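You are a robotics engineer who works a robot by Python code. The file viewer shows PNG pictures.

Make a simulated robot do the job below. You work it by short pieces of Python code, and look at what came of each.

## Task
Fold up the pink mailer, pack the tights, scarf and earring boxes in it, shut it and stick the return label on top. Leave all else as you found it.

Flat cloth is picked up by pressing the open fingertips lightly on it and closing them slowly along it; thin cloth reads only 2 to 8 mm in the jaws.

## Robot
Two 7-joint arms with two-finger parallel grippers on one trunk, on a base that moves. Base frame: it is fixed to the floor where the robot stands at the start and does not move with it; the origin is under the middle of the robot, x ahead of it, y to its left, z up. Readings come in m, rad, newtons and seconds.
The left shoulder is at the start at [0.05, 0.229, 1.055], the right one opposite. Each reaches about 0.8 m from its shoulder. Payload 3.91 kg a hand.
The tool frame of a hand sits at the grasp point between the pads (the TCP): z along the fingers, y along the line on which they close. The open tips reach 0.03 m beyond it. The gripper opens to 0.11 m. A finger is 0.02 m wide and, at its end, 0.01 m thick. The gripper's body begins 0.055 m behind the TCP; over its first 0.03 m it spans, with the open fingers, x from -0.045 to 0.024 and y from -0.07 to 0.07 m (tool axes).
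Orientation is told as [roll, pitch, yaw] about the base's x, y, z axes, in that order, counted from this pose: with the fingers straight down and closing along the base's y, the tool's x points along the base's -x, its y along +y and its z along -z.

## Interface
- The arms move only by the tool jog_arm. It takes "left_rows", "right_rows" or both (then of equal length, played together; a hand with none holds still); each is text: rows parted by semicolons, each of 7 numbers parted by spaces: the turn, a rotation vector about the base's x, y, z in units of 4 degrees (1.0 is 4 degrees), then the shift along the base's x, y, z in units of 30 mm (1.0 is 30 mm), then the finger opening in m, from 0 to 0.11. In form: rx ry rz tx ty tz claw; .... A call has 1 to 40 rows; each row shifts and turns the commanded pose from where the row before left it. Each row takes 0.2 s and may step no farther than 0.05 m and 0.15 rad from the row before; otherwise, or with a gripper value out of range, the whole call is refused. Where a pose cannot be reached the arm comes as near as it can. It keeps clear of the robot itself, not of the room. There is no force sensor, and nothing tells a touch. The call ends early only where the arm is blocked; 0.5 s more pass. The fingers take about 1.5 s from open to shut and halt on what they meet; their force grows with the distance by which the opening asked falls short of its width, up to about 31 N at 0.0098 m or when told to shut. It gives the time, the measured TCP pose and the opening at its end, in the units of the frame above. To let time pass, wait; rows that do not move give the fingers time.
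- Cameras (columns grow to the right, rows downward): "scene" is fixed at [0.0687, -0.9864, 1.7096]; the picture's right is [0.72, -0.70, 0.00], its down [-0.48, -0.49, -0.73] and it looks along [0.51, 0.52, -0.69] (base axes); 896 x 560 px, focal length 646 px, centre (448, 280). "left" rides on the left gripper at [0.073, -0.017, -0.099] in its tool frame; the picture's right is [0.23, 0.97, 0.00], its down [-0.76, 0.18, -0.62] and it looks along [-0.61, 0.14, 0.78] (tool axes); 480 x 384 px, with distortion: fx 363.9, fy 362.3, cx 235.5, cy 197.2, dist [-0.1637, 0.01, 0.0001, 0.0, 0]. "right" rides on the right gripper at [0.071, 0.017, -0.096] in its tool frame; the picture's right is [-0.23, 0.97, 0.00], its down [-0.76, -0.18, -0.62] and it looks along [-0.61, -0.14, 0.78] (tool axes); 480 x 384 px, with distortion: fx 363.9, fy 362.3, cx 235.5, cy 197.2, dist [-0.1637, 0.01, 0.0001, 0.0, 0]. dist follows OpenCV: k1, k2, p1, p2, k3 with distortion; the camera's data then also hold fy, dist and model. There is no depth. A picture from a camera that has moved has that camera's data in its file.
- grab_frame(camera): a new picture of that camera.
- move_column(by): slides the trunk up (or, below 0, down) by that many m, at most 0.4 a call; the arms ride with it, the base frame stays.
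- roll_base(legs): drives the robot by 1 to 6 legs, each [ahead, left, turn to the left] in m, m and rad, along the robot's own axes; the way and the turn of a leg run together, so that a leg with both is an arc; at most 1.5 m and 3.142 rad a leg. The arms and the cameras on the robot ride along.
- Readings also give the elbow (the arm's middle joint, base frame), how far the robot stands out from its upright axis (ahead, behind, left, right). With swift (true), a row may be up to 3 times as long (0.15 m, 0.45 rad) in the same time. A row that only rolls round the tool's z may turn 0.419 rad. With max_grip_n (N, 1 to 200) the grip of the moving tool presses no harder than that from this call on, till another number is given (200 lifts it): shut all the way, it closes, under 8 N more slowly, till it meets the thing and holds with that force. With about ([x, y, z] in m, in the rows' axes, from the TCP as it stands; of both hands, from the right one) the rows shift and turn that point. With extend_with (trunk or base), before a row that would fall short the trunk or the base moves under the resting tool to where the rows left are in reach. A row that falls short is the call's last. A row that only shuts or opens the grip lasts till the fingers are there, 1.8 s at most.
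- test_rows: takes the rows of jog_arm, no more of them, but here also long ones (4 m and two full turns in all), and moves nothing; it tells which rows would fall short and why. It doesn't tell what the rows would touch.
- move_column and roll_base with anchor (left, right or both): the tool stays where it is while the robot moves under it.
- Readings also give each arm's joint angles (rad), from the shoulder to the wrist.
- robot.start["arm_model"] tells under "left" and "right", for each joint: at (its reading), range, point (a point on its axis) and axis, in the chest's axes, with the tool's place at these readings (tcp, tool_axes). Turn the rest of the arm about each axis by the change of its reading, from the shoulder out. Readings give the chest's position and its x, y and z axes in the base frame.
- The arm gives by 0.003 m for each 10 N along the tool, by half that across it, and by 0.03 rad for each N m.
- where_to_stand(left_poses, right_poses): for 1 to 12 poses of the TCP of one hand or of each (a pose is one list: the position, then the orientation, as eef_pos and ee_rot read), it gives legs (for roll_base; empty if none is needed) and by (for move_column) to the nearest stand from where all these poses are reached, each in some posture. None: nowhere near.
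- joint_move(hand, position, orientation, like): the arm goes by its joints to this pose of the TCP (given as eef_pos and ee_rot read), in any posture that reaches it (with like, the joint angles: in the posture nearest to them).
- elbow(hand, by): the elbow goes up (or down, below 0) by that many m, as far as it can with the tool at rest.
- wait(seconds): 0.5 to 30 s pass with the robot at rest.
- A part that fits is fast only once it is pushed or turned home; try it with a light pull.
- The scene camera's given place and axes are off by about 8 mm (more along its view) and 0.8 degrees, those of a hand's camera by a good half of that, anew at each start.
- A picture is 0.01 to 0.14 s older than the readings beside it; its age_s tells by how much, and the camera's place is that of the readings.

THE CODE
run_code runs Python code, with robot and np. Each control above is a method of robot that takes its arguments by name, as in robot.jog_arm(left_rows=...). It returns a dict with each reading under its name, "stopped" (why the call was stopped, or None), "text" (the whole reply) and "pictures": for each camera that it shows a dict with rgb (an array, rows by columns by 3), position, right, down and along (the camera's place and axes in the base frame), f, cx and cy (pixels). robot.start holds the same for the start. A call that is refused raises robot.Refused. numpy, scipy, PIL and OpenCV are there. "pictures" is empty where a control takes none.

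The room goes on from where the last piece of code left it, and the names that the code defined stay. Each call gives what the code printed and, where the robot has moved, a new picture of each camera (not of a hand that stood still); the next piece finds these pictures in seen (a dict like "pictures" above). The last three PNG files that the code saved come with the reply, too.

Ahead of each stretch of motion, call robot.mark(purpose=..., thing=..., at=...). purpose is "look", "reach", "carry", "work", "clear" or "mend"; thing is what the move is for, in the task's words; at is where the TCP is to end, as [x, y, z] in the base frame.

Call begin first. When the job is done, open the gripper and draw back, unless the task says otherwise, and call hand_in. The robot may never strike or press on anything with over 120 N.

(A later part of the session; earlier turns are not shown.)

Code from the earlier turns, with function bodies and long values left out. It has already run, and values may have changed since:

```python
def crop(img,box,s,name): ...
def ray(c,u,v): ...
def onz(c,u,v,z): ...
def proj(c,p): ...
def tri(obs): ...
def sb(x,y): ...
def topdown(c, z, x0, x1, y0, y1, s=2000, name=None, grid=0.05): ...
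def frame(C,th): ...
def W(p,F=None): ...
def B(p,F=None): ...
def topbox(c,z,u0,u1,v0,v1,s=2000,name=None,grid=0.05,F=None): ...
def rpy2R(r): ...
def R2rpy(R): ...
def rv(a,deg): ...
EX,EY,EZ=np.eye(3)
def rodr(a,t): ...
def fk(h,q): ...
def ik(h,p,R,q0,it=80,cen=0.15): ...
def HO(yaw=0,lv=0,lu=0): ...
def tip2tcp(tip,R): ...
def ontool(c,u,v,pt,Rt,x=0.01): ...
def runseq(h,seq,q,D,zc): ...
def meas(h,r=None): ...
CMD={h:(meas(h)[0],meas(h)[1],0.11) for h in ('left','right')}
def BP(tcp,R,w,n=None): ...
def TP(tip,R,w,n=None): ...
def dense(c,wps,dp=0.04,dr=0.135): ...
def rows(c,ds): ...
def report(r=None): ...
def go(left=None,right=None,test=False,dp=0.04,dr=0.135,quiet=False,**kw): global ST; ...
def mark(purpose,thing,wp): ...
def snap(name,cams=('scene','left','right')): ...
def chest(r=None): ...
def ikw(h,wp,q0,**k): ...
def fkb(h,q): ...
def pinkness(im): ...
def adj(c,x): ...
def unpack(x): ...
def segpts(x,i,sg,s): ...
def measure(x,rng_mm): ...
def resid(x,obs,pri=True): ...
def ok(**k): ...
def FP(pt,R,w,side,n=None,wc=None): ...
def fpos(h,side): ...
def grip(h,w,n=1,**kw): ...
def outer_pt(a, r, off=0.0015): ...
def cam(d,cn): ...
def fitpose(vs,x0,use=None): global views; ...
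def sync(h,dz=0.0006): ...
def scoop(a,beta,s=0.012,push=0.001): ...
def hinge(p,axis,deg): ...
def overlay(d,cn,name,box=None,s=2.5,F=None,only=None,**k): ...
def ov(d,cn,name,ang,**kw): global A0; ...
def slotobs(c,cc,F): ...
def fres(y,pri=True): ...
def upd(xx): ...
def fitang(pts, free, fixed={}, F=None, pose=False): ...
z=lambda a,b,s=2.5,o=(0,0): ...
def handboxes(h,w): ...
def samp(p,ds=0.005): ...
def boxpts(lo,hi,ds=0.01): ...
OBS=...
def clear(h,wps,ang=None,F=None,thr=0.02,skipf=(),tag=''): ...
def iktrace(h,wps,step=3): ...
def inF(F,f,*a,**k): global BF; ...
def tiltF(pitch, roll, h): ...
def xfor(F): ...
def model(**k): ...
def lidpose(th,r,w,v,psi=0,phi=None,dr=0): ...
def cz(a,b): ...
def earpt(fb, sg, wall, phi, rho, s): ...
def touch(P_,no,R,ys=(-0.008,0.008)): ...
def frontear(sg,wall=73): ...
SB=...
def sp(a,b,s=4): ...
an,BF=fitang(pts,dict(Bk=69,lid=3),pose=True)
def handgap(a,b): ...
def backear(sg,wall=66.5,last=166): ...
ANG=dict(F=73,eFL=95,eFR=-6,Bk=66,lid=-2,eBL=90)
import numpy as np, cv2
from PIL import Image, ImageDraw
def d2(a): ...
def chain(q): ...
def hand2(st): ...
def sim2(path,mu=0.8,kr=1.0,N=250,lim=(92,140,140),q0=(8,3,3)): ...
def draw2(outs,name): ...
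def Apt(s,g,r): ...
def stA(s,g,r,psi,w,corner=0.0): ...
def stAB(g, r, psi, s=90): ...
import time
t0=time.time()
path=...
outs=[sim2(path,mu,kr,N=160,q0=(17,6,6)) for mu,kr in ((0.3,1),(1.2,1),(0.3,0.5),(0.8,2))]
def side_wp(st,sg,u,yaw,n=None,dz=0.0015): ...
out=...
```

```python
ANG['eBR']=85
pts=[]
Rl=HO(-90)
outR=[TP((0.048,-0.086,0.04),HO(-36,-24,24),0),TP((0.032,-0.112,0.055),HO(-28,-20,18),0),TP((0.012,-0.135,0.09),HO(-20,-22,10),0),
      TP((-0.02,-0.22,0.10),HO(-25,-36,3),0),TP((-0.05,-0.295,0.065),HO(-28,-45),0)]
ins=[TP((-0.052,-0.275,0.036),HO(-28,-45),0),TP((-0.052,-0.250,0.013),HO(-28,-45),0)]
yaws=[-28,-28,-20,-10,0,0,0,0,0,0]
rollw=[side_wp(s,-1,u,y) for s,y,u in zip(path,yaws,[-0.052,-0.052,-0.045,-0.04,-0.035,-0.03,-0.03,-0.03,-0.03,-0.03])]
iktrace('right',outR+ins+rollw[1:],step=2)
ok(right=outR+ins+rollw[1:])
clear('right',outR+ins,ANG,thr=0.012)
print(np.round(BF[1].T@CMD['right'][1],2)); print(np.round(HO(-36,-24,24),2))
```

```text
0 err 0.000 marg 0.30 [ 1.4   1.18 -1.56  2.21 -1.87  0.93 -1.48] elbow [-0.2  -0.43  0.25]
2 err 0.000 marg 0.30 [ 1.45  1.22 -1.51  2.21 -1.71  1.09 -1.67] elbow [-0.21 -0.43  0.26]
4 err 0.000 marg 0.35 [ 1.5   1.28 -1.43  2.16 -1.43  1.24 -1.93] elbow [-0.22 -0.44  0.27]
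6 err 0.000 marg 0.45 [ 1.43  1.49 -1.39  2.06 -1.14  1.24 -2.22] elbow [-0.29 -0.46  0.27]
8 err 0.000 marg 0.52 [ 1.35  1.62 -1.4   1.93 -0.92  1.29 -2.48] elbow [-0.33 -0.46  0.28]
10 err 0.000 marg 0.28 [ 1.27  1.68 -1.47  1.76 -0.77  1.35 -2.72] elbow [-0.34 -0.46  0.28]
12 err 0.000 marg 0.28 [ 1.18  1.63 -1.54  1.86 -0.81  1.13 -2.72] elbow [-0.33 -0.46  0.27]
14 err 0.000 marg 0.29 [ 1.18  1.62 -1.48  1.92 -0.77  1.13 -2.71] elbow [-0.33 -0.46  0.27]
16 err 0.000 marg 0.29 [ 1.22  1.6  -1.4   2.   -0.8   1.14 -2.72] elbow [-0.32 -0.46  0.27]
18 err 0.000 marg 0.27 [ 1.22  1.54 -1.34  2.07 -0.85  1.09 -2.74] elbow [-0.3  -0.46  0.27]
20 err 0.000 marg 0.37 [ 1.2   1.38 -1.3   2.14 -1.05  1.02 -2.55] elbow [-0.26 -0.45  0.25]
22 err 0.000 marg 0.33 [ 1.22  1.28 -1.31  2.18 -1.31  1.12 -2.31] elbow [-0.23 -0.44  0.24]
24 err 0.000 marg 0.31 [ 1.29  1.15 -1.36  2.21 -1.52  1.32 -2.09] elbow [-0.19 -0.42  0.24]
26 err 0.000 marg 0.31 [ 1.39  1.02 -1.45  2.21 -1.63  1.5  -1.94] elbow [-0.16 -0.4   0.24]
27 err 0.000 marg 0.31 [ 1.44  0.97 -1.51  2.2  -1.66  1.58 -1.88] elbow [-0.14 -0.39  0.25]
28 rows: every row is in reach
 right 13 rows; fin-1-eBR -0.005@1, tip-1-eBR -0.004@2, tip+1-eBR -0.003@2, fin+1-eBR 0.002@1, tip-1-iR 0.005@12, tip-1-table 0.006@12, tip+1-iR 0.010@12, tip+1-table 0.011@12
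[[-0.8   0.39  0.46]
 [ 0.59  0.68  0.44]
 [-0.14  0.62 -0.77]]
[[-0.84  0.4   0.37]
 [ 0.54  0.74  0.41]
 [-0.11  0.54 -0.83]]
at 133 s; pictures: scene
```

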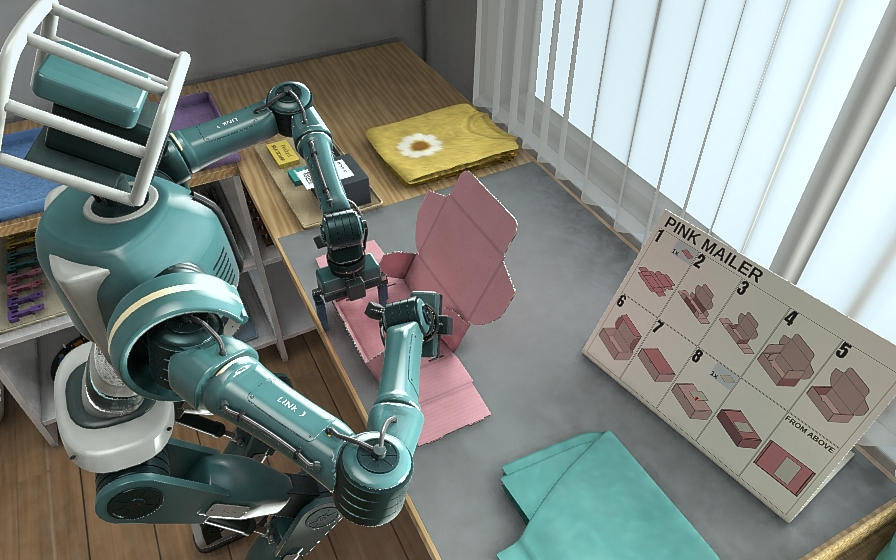

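```python
def fw(p,wall,w,n=None,r=0.008,v=0.055,dz=0.0):
    # left hand on the front wall; box pitched by p about its back edge; wall = world angle of the wall (90 = upright)
    pr=np.radians(p); a=np.radians(wall)
    h=np.array([0.076-0.15*np.cos(pr),v,0.15*np.sin(pr)])
    return TP(h+r*np.array([-np.cos(a),0,np.sin(a)])+[0,0,dz],HO(-90,0,90-wall),w,n)
c=CMD['left']
Lw_=[(c[0],c[1],0.11,3),TP((-0.062,0.055,0.016),HO(-90,0,2),0.10,1),fw(0,74,0.06,3,dz=0.006),fw(0,73,0.0,5,dz=0.002)]
iktrace('left',Lw_+[fw(12,84,0),fw(25,94,0)],step=3)
clear('left',Lw_,ANG,thr=0.012)
print(len(dense(CMD['right'],outR,0.04,0.148)),len(dense(CMD['left'],Lw_,0.04,0.148)))
ok(left=Lw_,right=outR)
# pitched blank against the things around it
Mm=model(**ANG); P_=np.vstack([samp(p) for k,p in Mm.items() if 'slot' not in k])
Rp=rv(EY,27); Pp=(P_-[0.075,0,0])@Rp.T+[0.075,0,0]; Pw=np.array([W(p) for p in Pp])
from scipy.spatial import cKDTree
print(Pp.min(0),Pp.max(0),{k:round(cKDTree(o).query(Pw)[0].min(),3) for k,o in OBS.items()})
```

```text
0 err 0.000 marg 0.56 [ 1.65  0.16 -1.85  1.85  1.63 -1.29  0.06] elbow [-0.04  0.34  0.29]
3 err 0.000 marg 0.57 [ 1.67  0.17 -1.78  1.94  1.56 -1.36  0.16] elbow [-0.04  0.35  0.3 ]
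6 err 0.000 marg 0.39 [ 1.71  0.11 -1.84  2.12  1.3  -1.4   0.46] elbow [-0.04  0.33  0.31]
9 err 0.000 marg 0.39 [ 1.69  0.11 -1.84  2.12  1.27 -1.41  0.47] elbow [-0.04  0.33  0.31]
12 err 0.000 marg 0.44 [ 1.7   0.14 -1.79  2.08  1.4  -1.41  0.36] elbow [-0.04  0.34  0.31]
15 err 0.000 marg 0.53 [ 1.72  0.2  -1.65  1.86  1.76 -1.47  0.05] elbow [-0.05  0.35  0.32]
 left 12 rows; tip+1-table -0.010@2, fin-1-F -0.005@7, tip+1-floor -0.004@0, tip-1-table -0.004@2, tip-1-F -0.003@8, tip+1-F 0.002@11, fin+1-F 0.002@11, tip-1-floor 0.010@11, body-F 0.012@2
11 12
12 rows: every row is in reach
[-0.0591 -0.263  -0.0002] [0.3074 0.263  0.1577] {'card': np.float64(0.117), 'cloth': np.float64(0.101), 'disp': np.float64(0.115), 'label': np.float64(0.139), 'shirt': np.float64(0.197)}
at 133 s; pictures: scene
```

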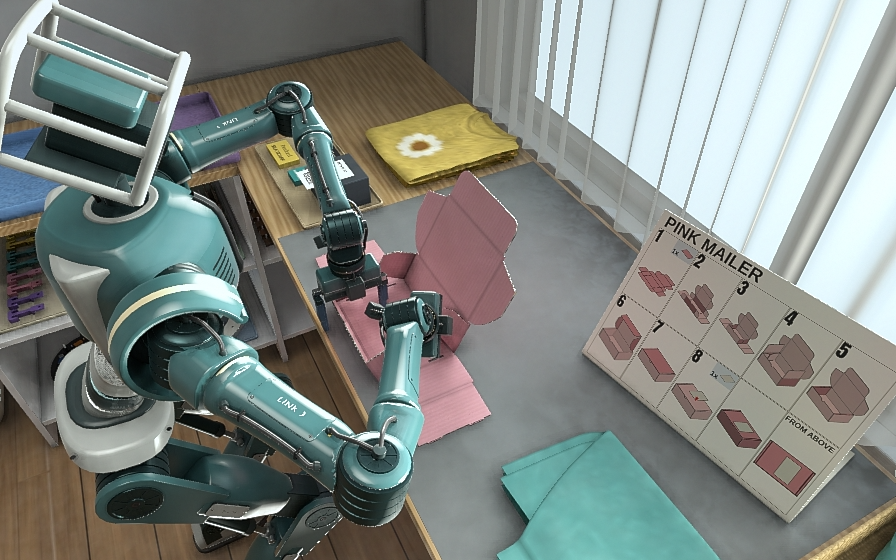

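```python
Lw_=[(c[0],c[1],0.11,3),TP((-0.062,0.055,0.02),HO(-90,0,2),0.095,1),fw(0,75,0.05,3,dz=0.014),fw(0,73,0.0,4,dz=0.002),fw(0,73,0.0,1,dz=0.002)]
mark("reach","pink mailer: front wall and right side panel",Lw_[-1])
go(left=Lw_,right=outR,dr=0.148)
print(meas('left')[2])
lift=[fw(6,79,0,1,dz=0.002),fw(14,85,0,1,dz=0.002),fw(21,90,0,1,dz=0.002),fw(25,93,0,1,dz=0.002)]
if meas('left')[2]<0.006:
    mark("work","pink mailer: tip it up to get under the right side panel",lift[-1])
    go(left=lift)
d=snap('a38')
```

```text
left  tcp [-0.0852  0.0565  0.0434] tip [-0.0761  0.0565  0.0149] w 0.0027 dev mm [-0.1  1.5  5.1] deg [ 0.  -0.6  0.1] q [ 1.83  0.06 -1.92  2.14  1.32 -1.3   0.52]
right tcp [-0.0531 -0.3118  0.0844] tip [-0.053  -0.2905  0.0633] w 0.0000 dev mm [-3.1  4.4 -1.8] deg [ 0.2 -0.3  0. ] q [ 1.35  1.69 -1.54  1.78 -0.78  1.35 -2.71]
t 136.3 chest z 1.0523 stopped None
0.0027
left  tcp [-0.0594  0.0565  0.1012] tip [-0.061   0.0565  0.0713] w 0.0027 dev mm [-1.4  1.5 -2.1] deg [-0.1 -0.  -0. ] q [ 1.82  0.19 -1.74  1.88  1.82 -1.38  0.04]
right tcp [-0.0525 -0.312   0.0841] tip [-0.0524 -0.2907  0.063 ] w 0.0000 dev mm [-2.5  4.2 -2.1] deg [ 0.2 -0.2  0. ] q [ 1.35  1.69 -1.54  1.78 -0.78  1.35 -2.71]
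t 138.2 chest z 1.0539 stopped None
at 138 s; pictures: scene, right, left
```

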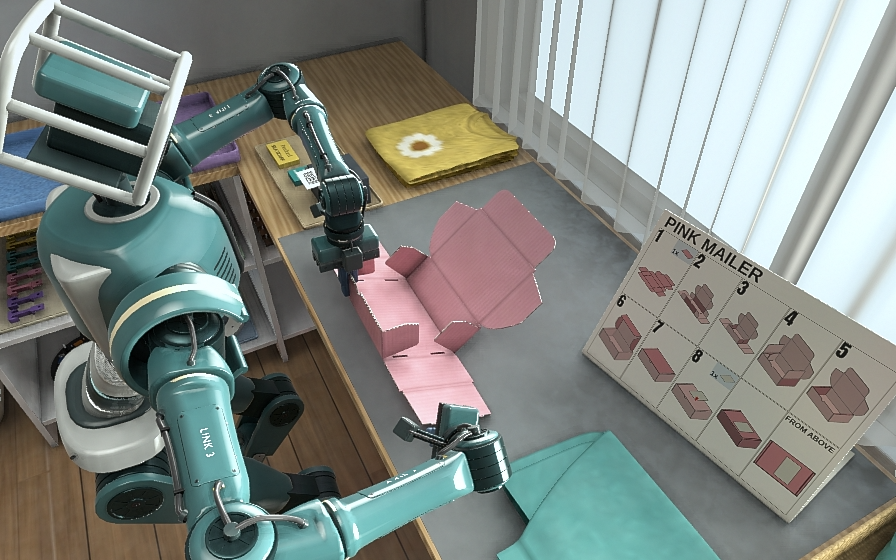

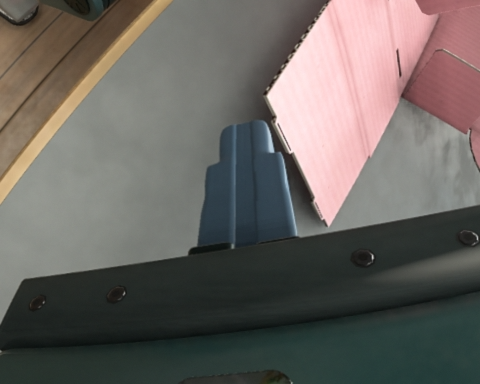

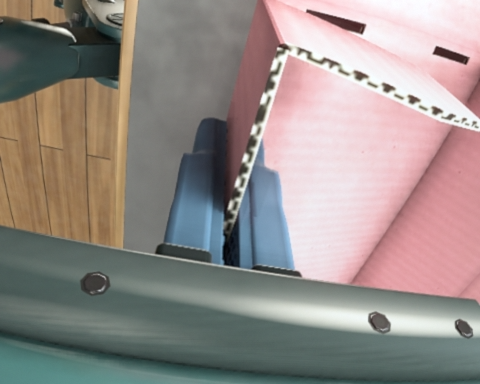

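```python
def pitchF(p,roll=0,du=0,dv=0,yaw=0,dz=0,F=None):
    F=F or BF
    R=rv(EZ,yaw)@rv(EX,roll)@rv(EY,p); h=np.array([0.075,0,0])
    o=h+np.array([du,dv,dz])-R@h
    return (F[0]+F[1]@o,F[1]@R)
Fp=pitchF(22,dv=0.002)
A2=dict(ANG); A2['F']=71
ov(d,'scene','o1.png',A2,box=SB,s=4,F=Fp)
ov(d,'right','o2.png',A2,F=Fp)
```

```text
at 138 s; pictures: o1.png, o2.png
```

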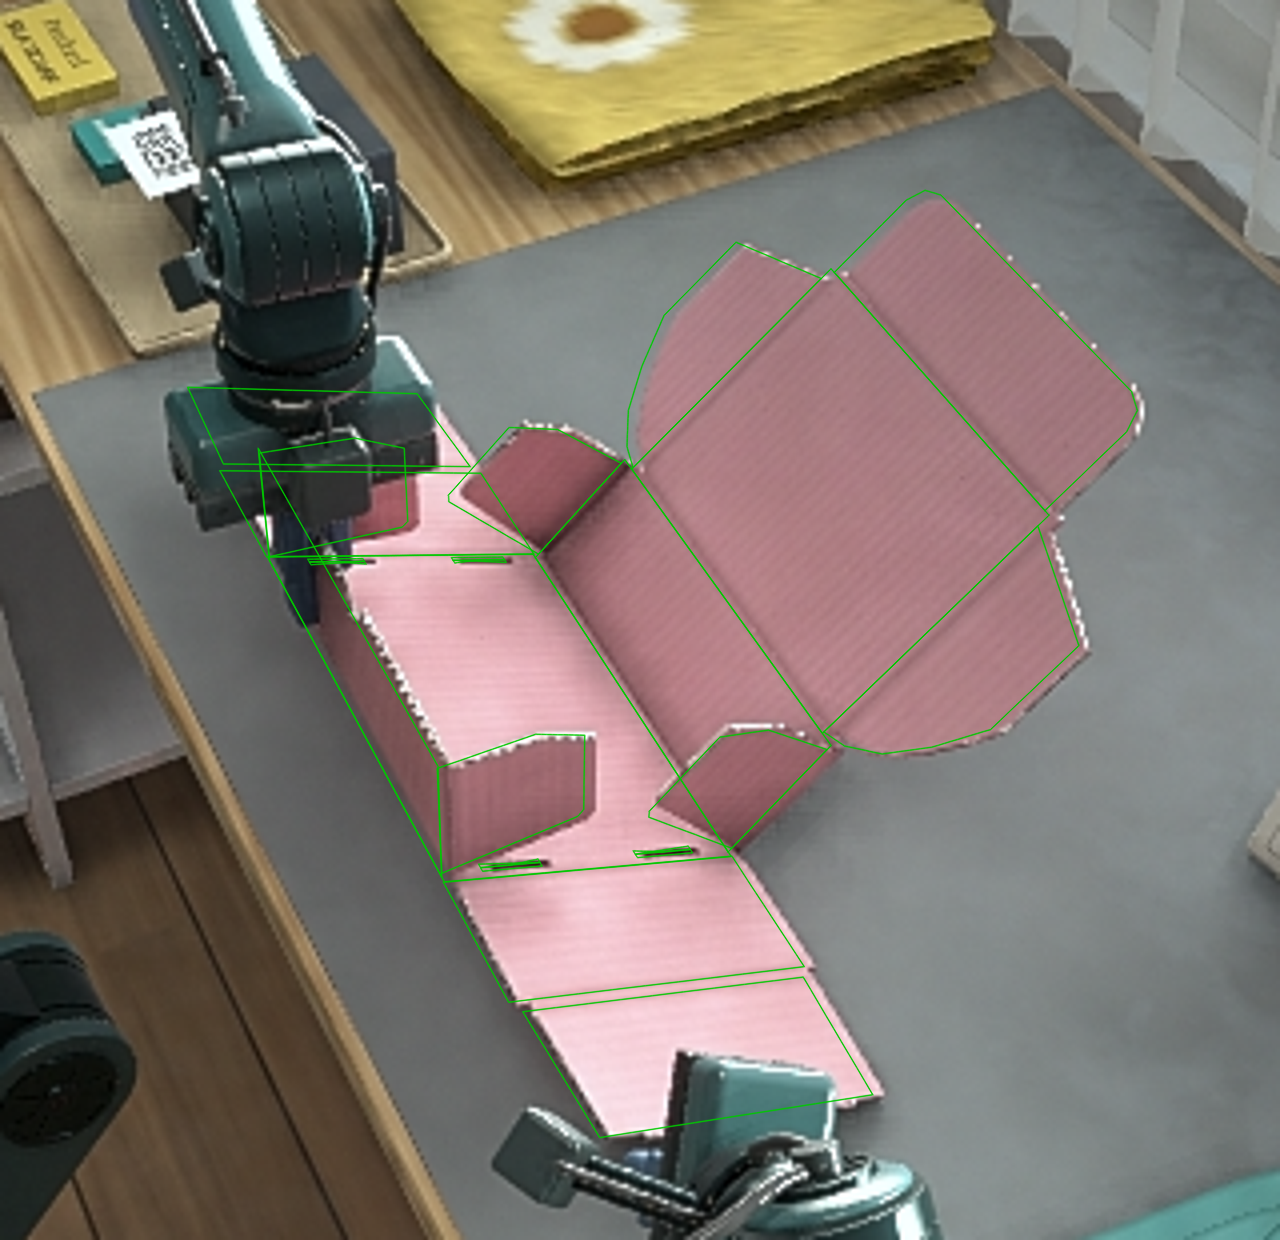

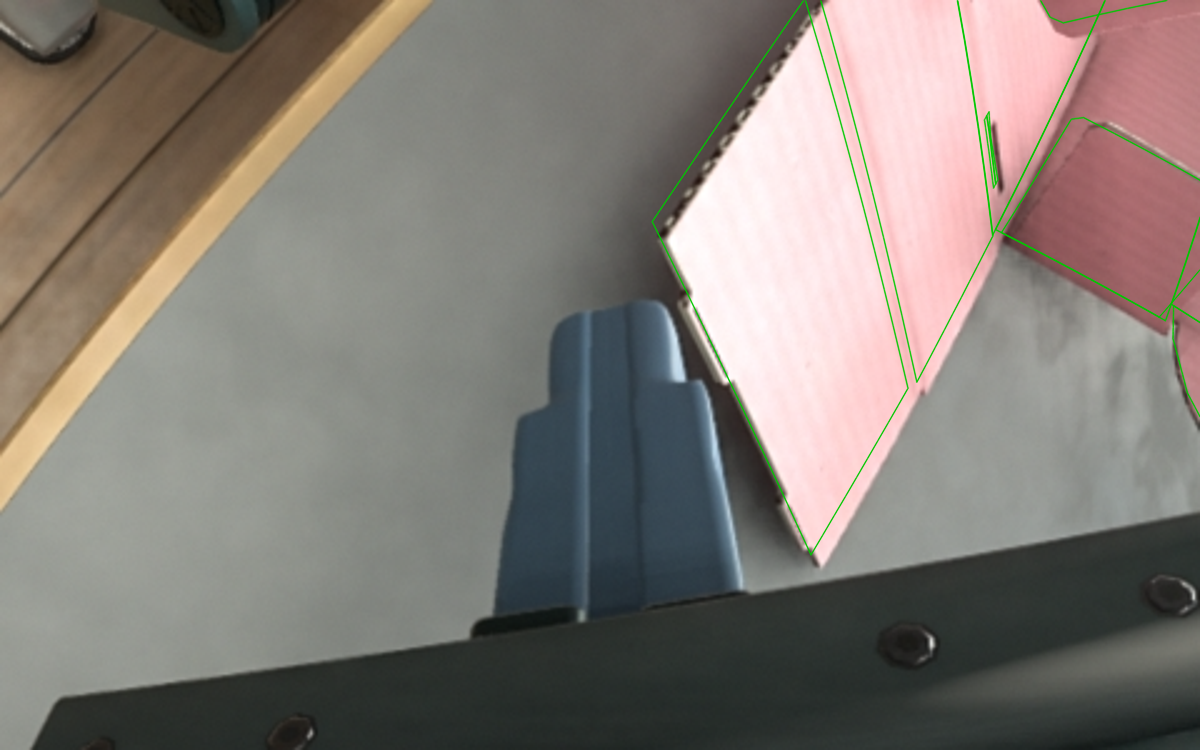

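```python
ins=[TP((-0.042,-0.284,0.036),HO(-28,-45),0,1),TP((-0.038,-0.266,0.019),HO(-28,-45),0,1),TP((-0.038,-0.250,0.0135),HO(-28,-45),0,1)]
Fp=pitchF(22,du=0.003,dv=0.001)
clear('right',ins,A2,F=Fp,thr=0.012)
mark("reach","pink mailer: under the right side panel",ins[-1])
go(right=ins)
d=snap('a39')
ov(d,'right','o2.png',A2,F=Fp)
```

```text
right 3 rows; fin+1-iR -0.000@2, tip-1-table 0.006@2, tip+1-iR 0.009@2, tip+1-table 0.011@2
left  tcp [-0.0595  0.0565  0.1012] tip [-0.0611  0.0564  0.0713] w 0.0027 dev mm [-1.5  1.5 -2.1] deg [-0.1 -0.  -0.1] q [ 1.82  0.19 -1.74  1.88  1.82 -1.38  0.04]
right tcp [-0.0405 -0.2696  0.0336] tip [-0.0404 -0.2483  0.0125] w 0.0000 dev mm [-2.5  1.6 -1.1] deg [ 0.2 -0.2  0. ] q [ 1.26  1.59 -1.61  1.83 -0.81  1.14 -2.72]
t 139.6 chest z 1.0539 stopped None
at 140 s; pictures: scene, right, o2.png
```

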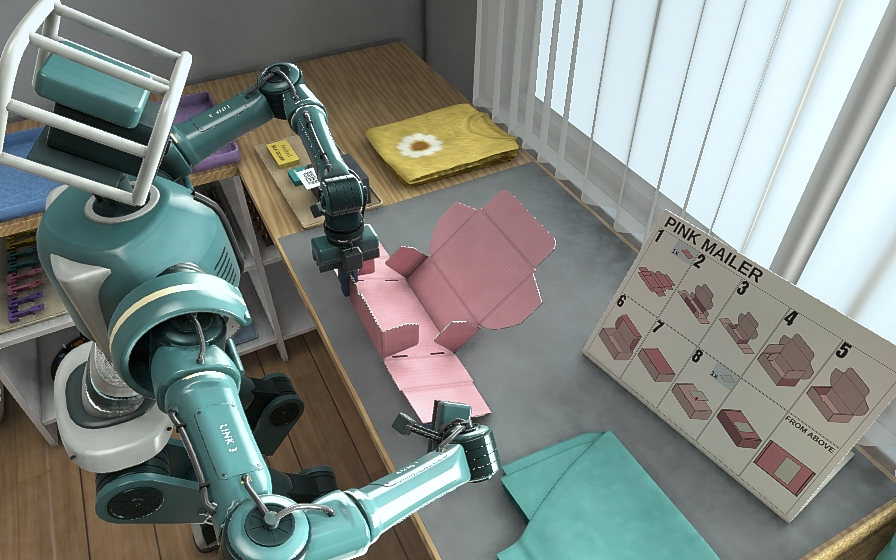

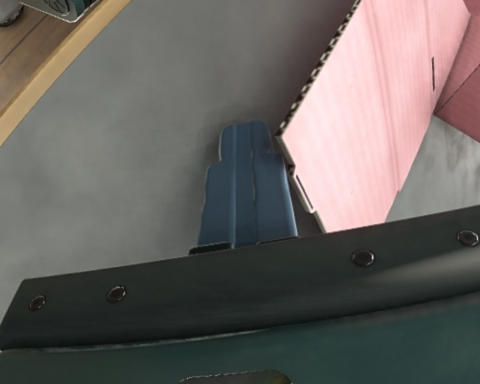

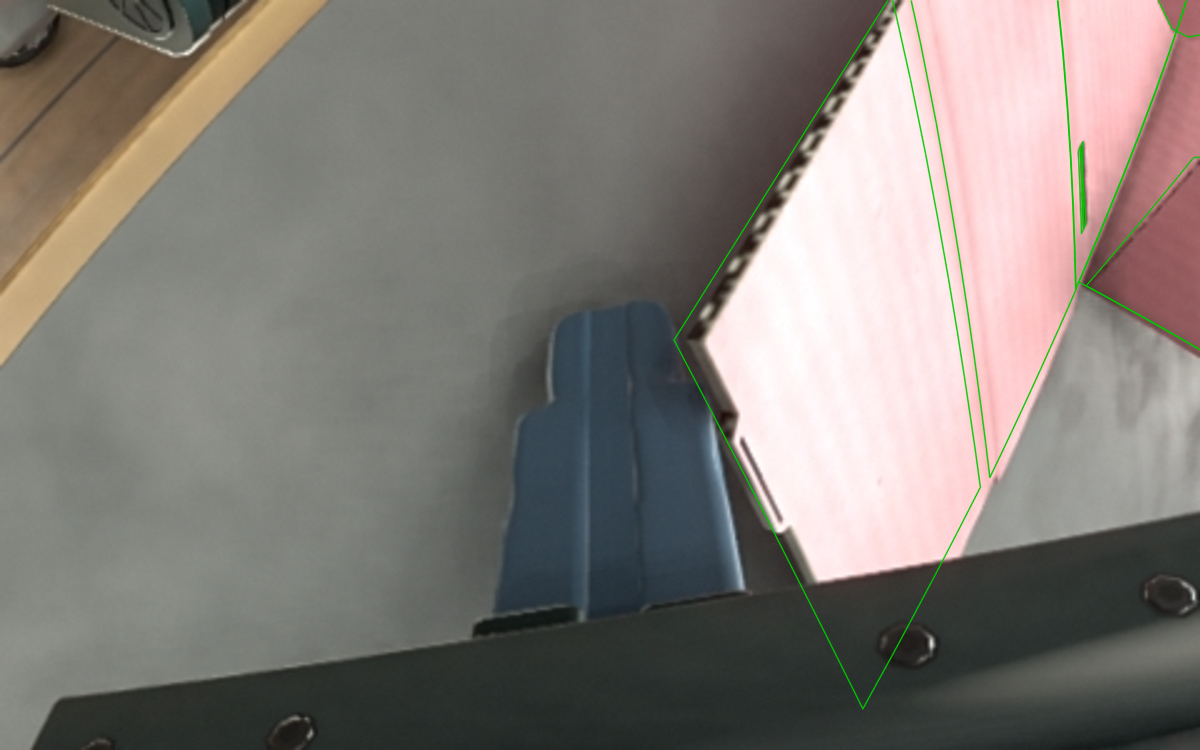

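```python
def sh(wp,dv): return (wp[0]+BF[1]@np.array(dv),)+tuple(wp[1:])
low=[sh(fw(p,wl,0,1,r=0.015,dz=dz),(0.003,0,0)) for p,wl,dz in ((18,92,0.001),(12,91,0.001),(6,90,0.001),(1.5,90,0.001),(0,90,-0.003),(0,90,-0.007))]
Rw=[TP((-0.038,-0.247,0.0135),HO(-28,-45),0,1),TP((-0.039,-0.238,0.016),HO(-25,-46),0,3),TP((-0.04,-0.232,0.021),HO(-22,-47),0,2),side_wp(path[2],-1,-0.038,-16,2)]
ok(left=low,right=Rw)
mark("work","pink mailer: raise the right side wall",Rw[-1])
go(left=low,right=Rw)
d=snap('a40')
A2=dict(ANG); A2.update(F=90,sR=30,r1R=11,r2R=11)
Fp=pitchF(0,du=0.003,dv=0.001)
ov(d,'scene','o1.png',A2,box=SB,s=4,F=Fp)
ov(d,'right','o2.png',A2,F=Fp)
```

```text
8 rows: every row is in reach
left  tcp [-0.0706  0.0571  0.0445] tip [-0.0704  0.0569  0.0145] w 0.0027 dev mm [0.4 2.1 6.5] deg [-0.3 -0.5  0.1] q [ 1.75  0.16 -1.86  1.95  1.64 -1.26  0.16]
right tcp [-0.0422 -0.2321  0.0813] tip [-0.0422 -0.2099  0.0611] w 0.0000 dev mm [-4.2  1.8 -1.1] deg [-0.4  0.  -0. ] q [ 1.3   1.61 -1.52  1.95 -0.79  1.16 -2.77]
t 141.8 chest z 1.0541 stopped None
at 142 s; pictures: scene, right, left, o1.png, o2.png
```

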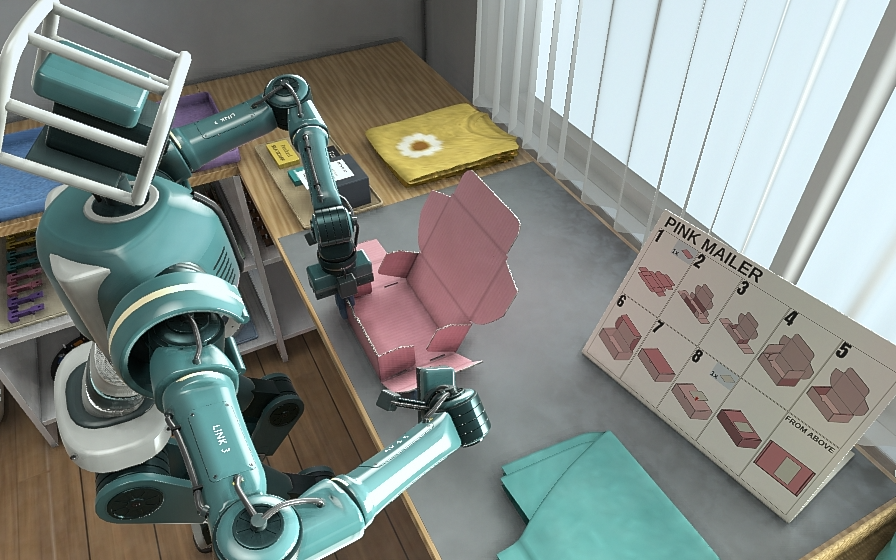

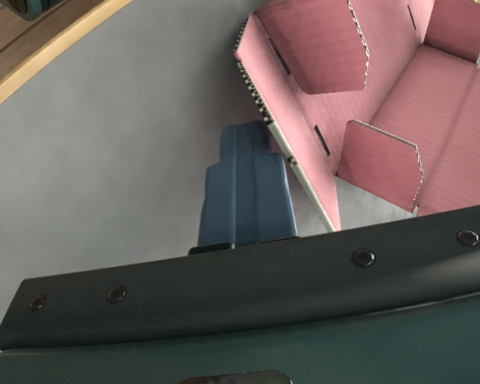

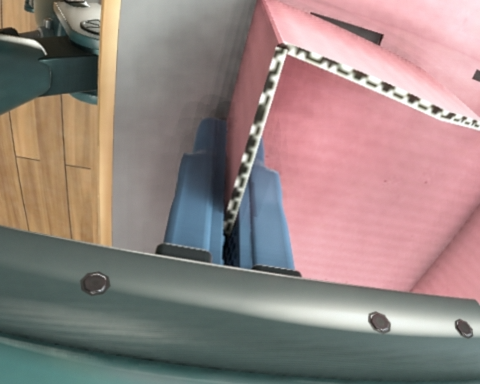

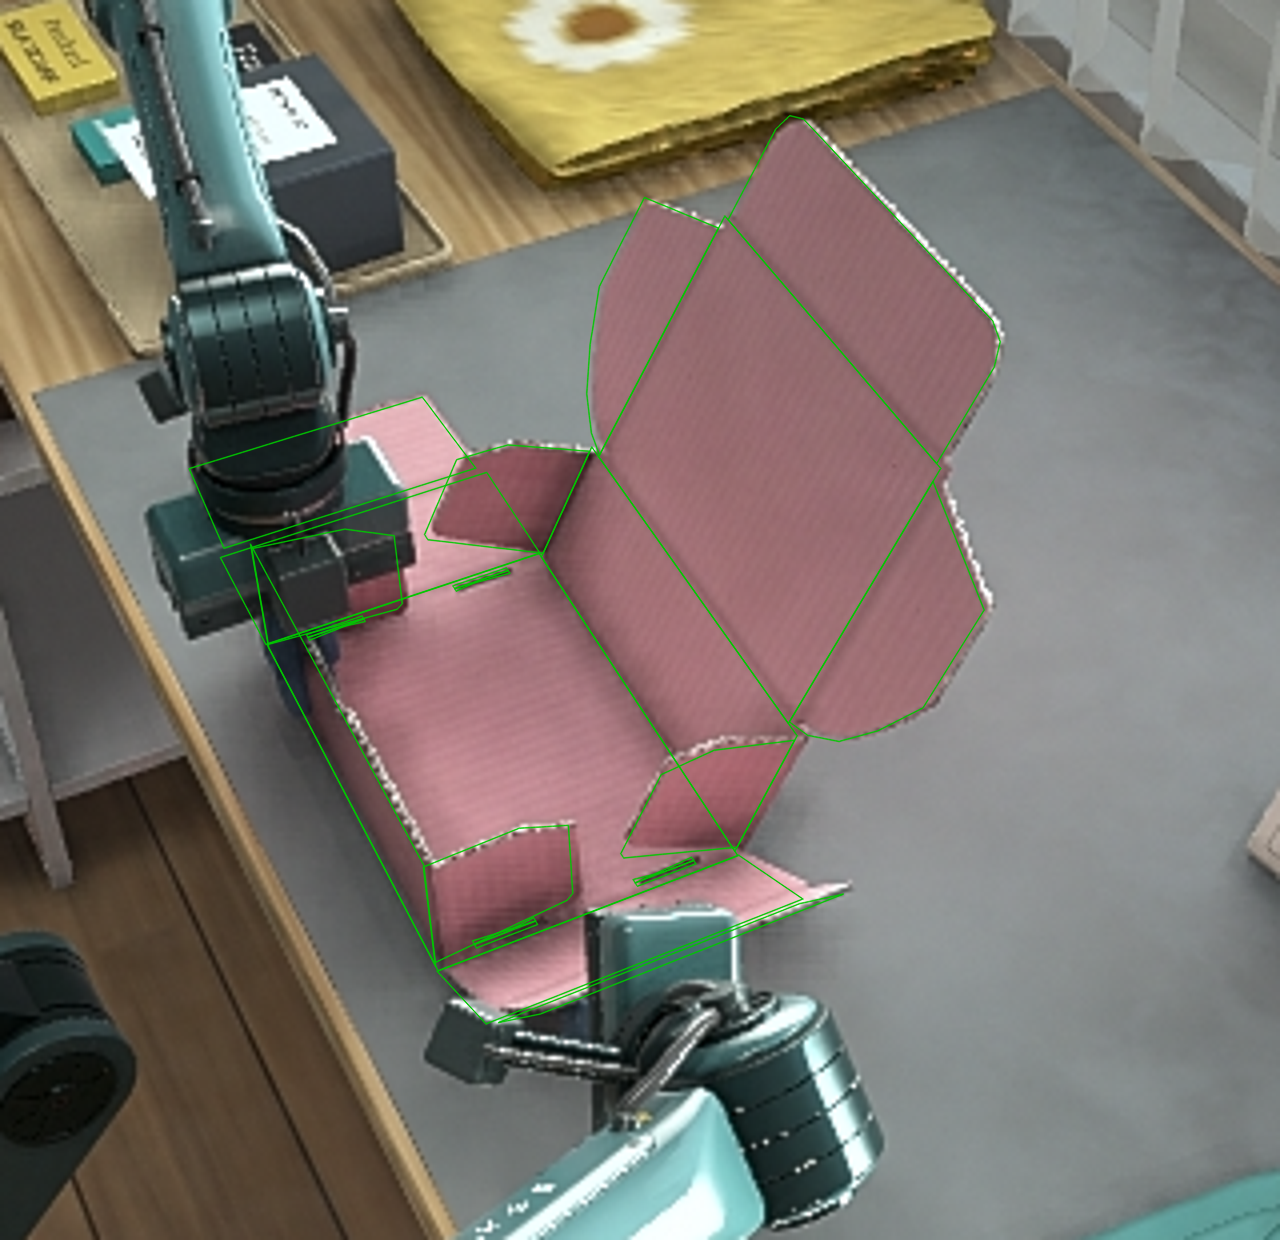

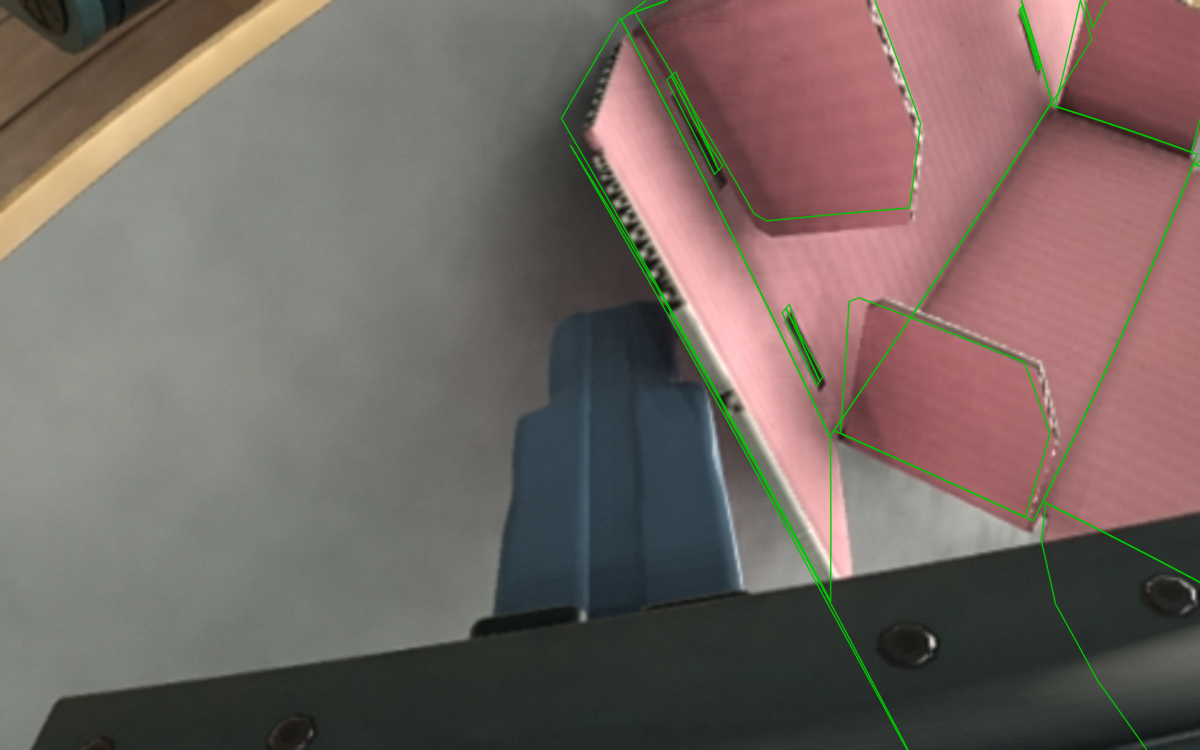

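```python
BF=pitchF(0,du=0.005,dv=0.001)
p2=[stA(52,32,0.034,42,0.015,0.009), stA(74,44,0.036,42,0.04,0.004), stAB(58,0.041,45), stAB(72,0.044,48)]
print(np.round(p2,4))
Rw=[sh(side_wp(s,-1,u,y,n),(0.003,-0.0015,0)) for s,y,u,n in zip(p2,(-8,-2,0,0),(-0.038,-0.034,-0.03,-0.03),(2,3,3,2))]
for s_,g in ((80,40),(90,30),(90,45),(90,60),(90,75)):
    A2=dict(ANG); A2.update(F=90,sR=s_,r1R=g/2,r2R=g/2)
    clear('left',[CMD['left']],A2,thr=0.03,skipf=('F','floor','table','eFL'))
for w in Rw: print(handgap(CMD['left'],w))
clear('right',Rw,A2,thr=0.025,skipf=('sR','iR'))
ok(right=Rw)
```

```text
[[-0.0624  0.0837 42.      0.015 ]
 [-0.0195  0.0897 42.      0.04  ]
 [ 0.0179  0.0809 45.      0.0541]
 [ 0.0219  0.0708 48.      0.0622]]
Traceback (most recent call last):
  File "code73", line 7, in <module>
    clear('left',[CMD['left']],A2,thr=0.03,skipf=('F','floor','table','eFL'))
    ~~~~~^^^^^^^^^^^^^^^^^^^^^^^^^^^^^^^^^^^^^^^^^^^^^^^^^^^^^^^^^^^^^^^^^^^^
  File "code36", line 23, in clear
    ds=dense(CMD[h],wps) if not isinstance(wps,dict) else wps['ds'];out={}
       ~~~~~^^^^^^^^^^^^
  File "code8", line 13, in dense
    p,R,w,n=wp
    ^^^^^^^
ValueError: not enough values to unpack (expected 4, got 3)
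at 142 s; pictures: none, as the robot has not moved
```

```python
def cur(h,n=1): return tuple(CMD[h][:3])+(n,)
for s_,g in ((80,40),(90,30),(90,45),(90,60),(90,75)):
    A2=dict(ANG); A2.update(F=90,sR=s_,r1R=g/2,r2R=g/2)
    clear('left',[cur('left')],A2,thr=0.04)
for w in Rw: print(handgap(cur('left'),w))
clear('right',Rw,A2,thr=0.025)
ok(right=Rw)
```

```text
left 1 rows; tip+1-F -0.001@0, fin+1-F -0.001@0, tip-1-F 0.001@0, fin-1-F 0.001@0, tip+1-floor 0.008@0, tip-1-floor 0.008@0, tip+1-table 0.009@0, tip-1-table 0.009@0, body-F 0.023@0, fin+1-floor 0.033@0, fin-1-floor 0.033@0, fin+1-table 0.034@0, fin-1-table 0.034@0, body-eFL 0.040@0
 left 1 rows; tip+1-F -0.001@0, fin+1-F -0.001@0, tip-1-F 0.001@0, fin-1-F 0.001@0, tip+1-floor 0.008@0, tip-1-floor 0.008@0, tip+1-table 0.009@0, tip-1-table 0.009@0, body-F 0.023@0, fin+1-floor 0.033@0, fin-1-floor 0.033@0, fin+1-table 0.034@0, fin-1-table 0.034@0, body-eFL 0.040@0
 left 1 rows; tip+1-F -0.001@0, fin+1-F -0.001@0, tip-1-F 0.001@0, fin-1-F 0.001@0, tip+1-floor 0.008@0, tip-1-floor 0.008@0, tip+1-table 0.009@0, tip-1-table 0.009@0, body-F 0.023@0, fin+1-floor 0.033@0, fin-1-floor 0.033@0, fin+1-table 0.034@0, fin-1-table 0.034@0, body-eFL 0.040@0
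 left 1 rows; tip+1-F -0.001@0, fin+1-F -0.001@0, tip-1-F 0.001@0, fin-1-F 0.001@0, tip+1-floor 0.008@0, tip-1-floor 0.008@0, tip+1-table 0.009@0, tip-1-table 0.009@0, body-F 0.023@0, fin+1-floor 0.033@0, fin-1-floor 0.033@0, fin+1-table 0.034@0, fin-1-table 0.034@0, body-eFL 0.040@0
 left 1 rows; tip+1-F -0.001@0, fin+1-F -0.001@0, tip-1-F 0.001@0, fin-1-F 0.001@0, tip+1-floor 0.008@0, tip-1-floor 0.008@0, tip+1-table 0.009@0, tip-1-table 0.009@0, body-F 0.023@0, fin+1-floor 0.033@0, fin-1-floor 0.033@0, fin+1-table 0.034@0, fin-1-table 0.034@0, body-eFL 0.040@0
(np.float64(0.177), 'body', 'tip+1')
(np.float64(0.127), 'body', 'tip+1')
(np.float64(0.083), 'body', 'tip+1')
(np.float64(0.075), 'body', 'tip+1')
 right 10 rows; tip-1-sR 0.003@9, tip+1-iR 0.006@9, tip-1-eFR 0.009@7, tip-1-iR 0.014@7, fin-1-sR 0.020@9, fin-1-iR 0.024@7
10 rows: every row is in reach
at 142 s; pictures: scene
```

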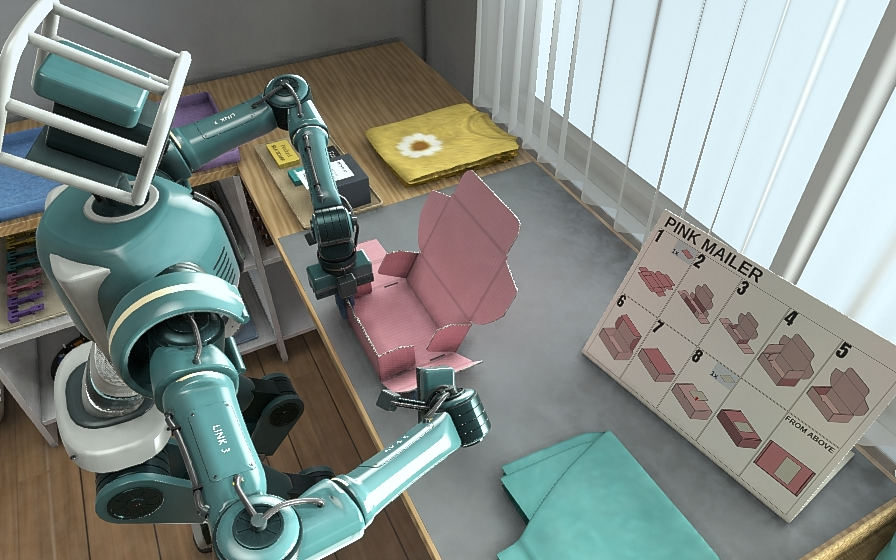

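```python
mark("work","pink mailer: raise the right side wall",Rw[-1])
go(right=Rw)
d=snap('a41')
A2=dict(ANG); A2.update(F=90,sR=89,r1R=36,r2R=36,eBR=95)
ov(d,'scene','o1.png',A2,box=SB,s=4)
ov(d,'right','o2.png',A2)
```

```text
left  tcp [-0.0757  0.0561  0.0444] tip [-0.0754  0.0559  0.0144] w 0.0027 dev mm [0.3 2.1 6.4] deg [-0.3 -0.6  0.1] q [ 1.75  0.16 -1.86  1.95  1.64 -1.26  0.16]
right tcp [-0.029  -0.1125  0.0961] tip [-0.0289 -0.0924  0.0739] w 0.0630 dev mm [-2.   2.8  1.5] deg [ 0.1 -0.2 -0. ] q [ 1.35  1.34 -1.45  2.14 -1.1   1.   -2.5 ]
t 144.1 chest z 1.0542 stopped None
at 144 s; pictures: scene, right, o1.png, o2.png
```

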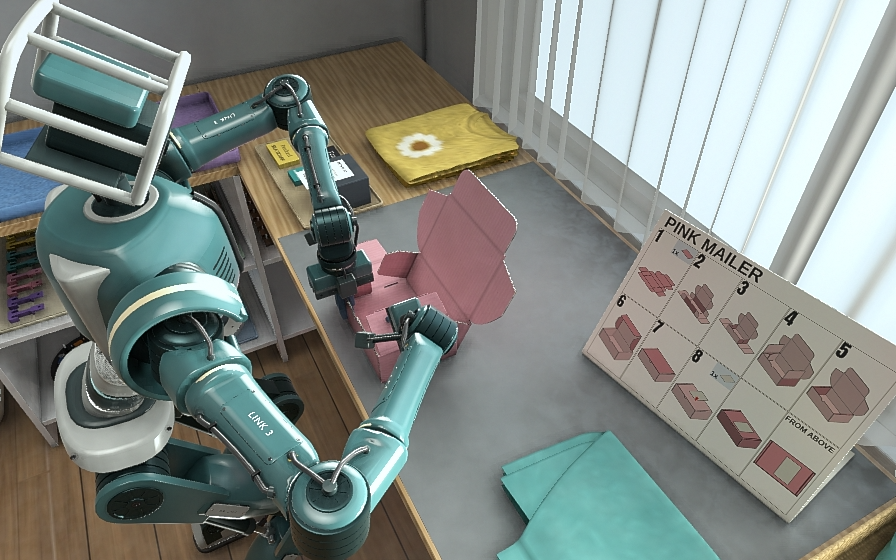

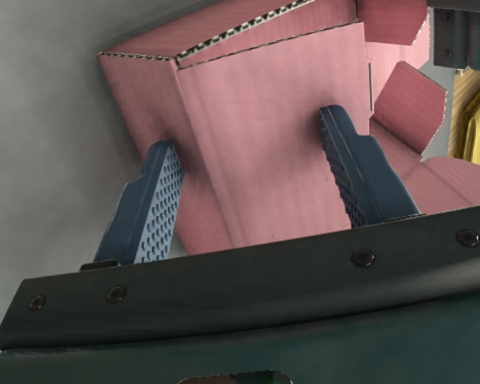

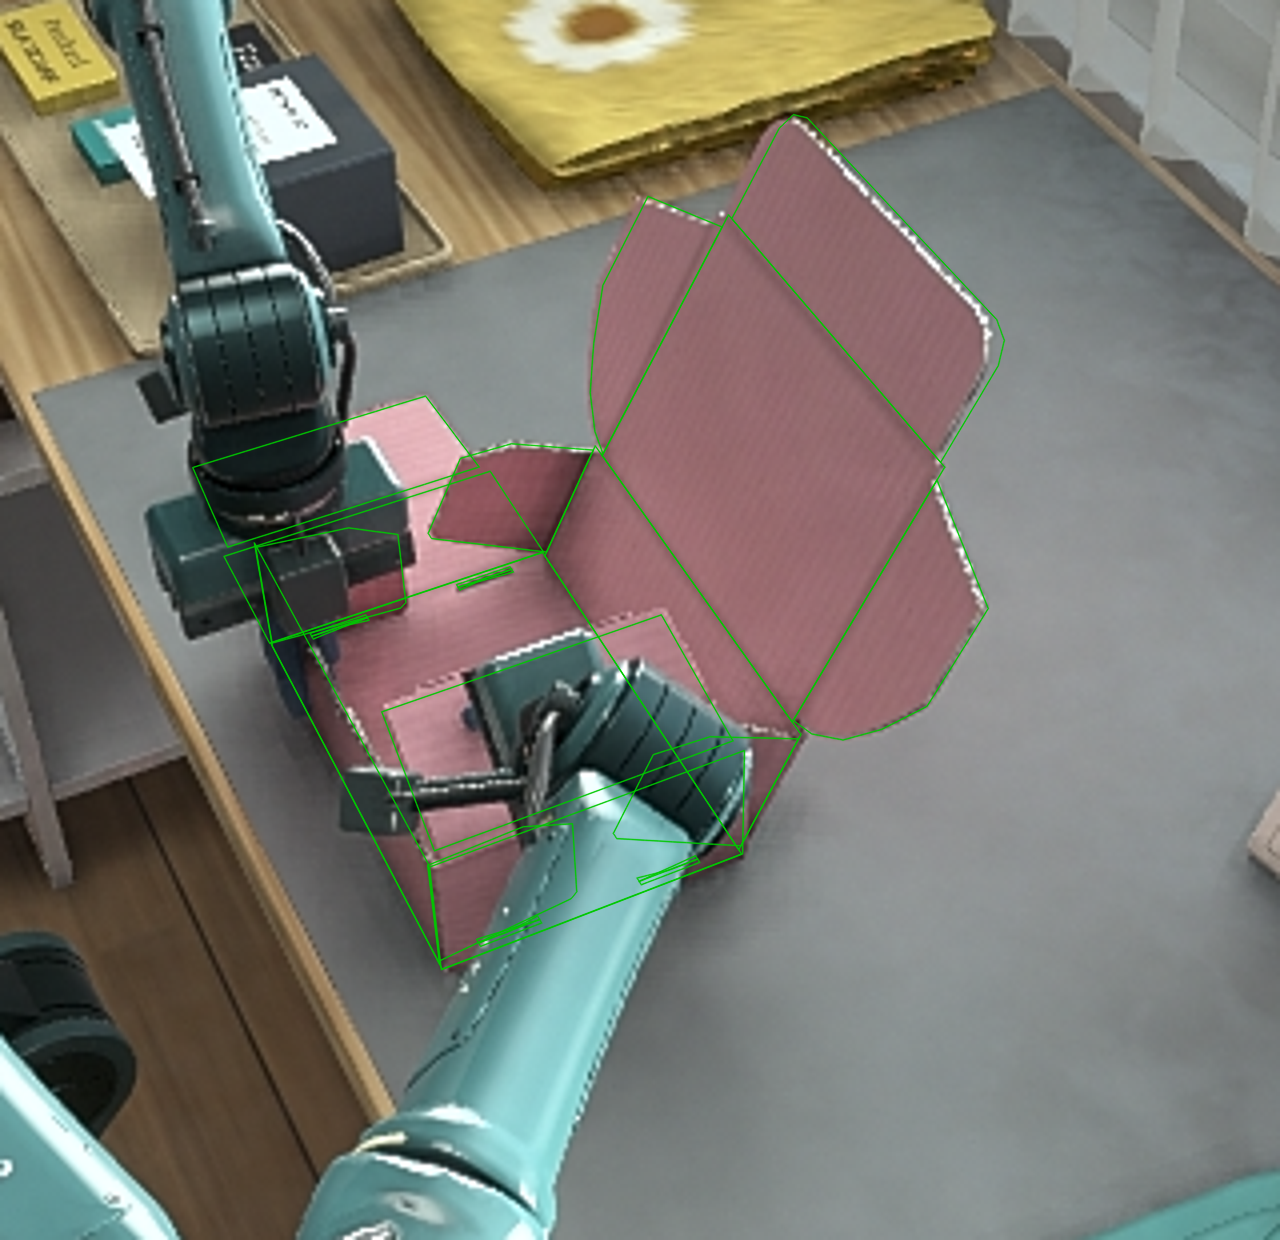

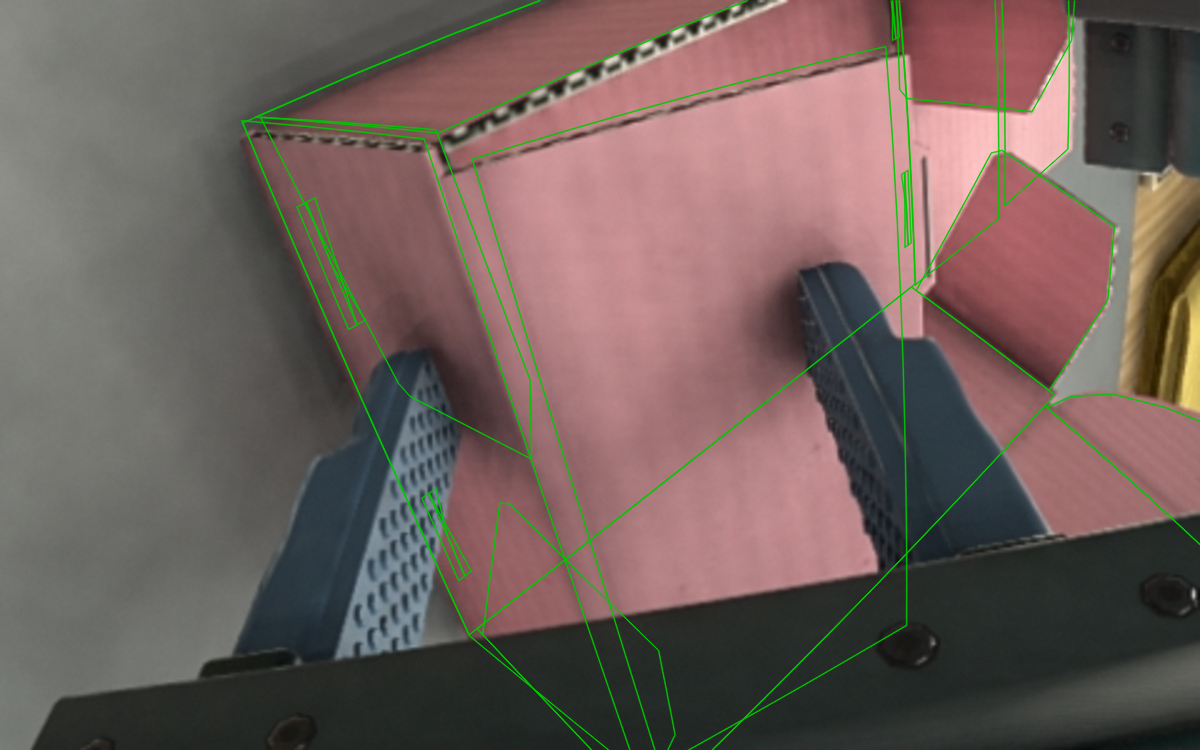

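```python
Lw_=[TP((-0.077,0.055,0.018),Rl,0.025,2),TP((-0.078,0.056,0.05),Rl,0.052,2),TP((-0.07,0.062,0.088),Rl,0.08,2),TP((-0.035,0.088,0.098),Rl,0.10,2),TP((0.005,0.110,0.094),Rl,0.11,2)]
A2=dict(ANG); A2.update(F=74,sR=89,r1R=34,r2R=34,eBR=100)
clear('left',Lw_,A2,thr=0.02)
iktrace('left',Lw_,step=5)
mark("reach","pink mailer: tops of the left ears",Lw_[-1])
go(left=Lw_)
d=snap('a42')
ov(d,'scene','o1.png',A2,box=SB,s=4)
ov(d,'left','o2.png',A2)
ov(d,'right','o3.png',A2)
```

```text
left 10 rows; fin-1-F -0.005@0, tip-1-F 0.002@1, tip+1-floor 0.013@0, tip+1-table 0.014@0, tip+1-F 0.014@0, tip-1-table 0.014@0, tip+1-eBL 0.015@9, tip-1-eFL 0.018@9, tip-1-floor 0.019@0
0 err 0.000 marg 0.56 [ 1.72  0.16 -1.84  1.94  1.63 -1.29  0.16] elbow [-0.05  0.34  0.32]
5 err 0.000 marg 0.56 [ 1.8   0.22 -1.67  1.95  1.76 -1.45  0.1 ] elbow [-0.06  0.36  0.34]
9 err 0.000 marg 0.52 [ 1.79  0.36 -1.69  1.79  1.76 -1.49 -0.18] elbow [-0.07  0.4   0.33]
left  tcp [0.0044 0.1098 0.1201] tip [0.0044 0.1099 0.0901] w 0.1095 dev mm [-0.6 -0.2 -3.9] deg [ 0.2  0.1 -0.2] q [ 1.83  0.35 -1.74  1.8   1.79 -1.44 -0.19]
right tcp [-0.0278 -0.114   0.0946] tip [-0.0277 -0.0938  0.0725] w 0.0628 dev mm [-0.8  1.2  0. ] deg [ 0.4 -0.3  0. ] q [ 1.34  1.34 -1.46  2.13 -1.1   1.   -2.51]
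t 146.6 chest z 1.0548 stopped None
at 147 s; pictures: scene, left, o1.png, o2.png, o3.png
```

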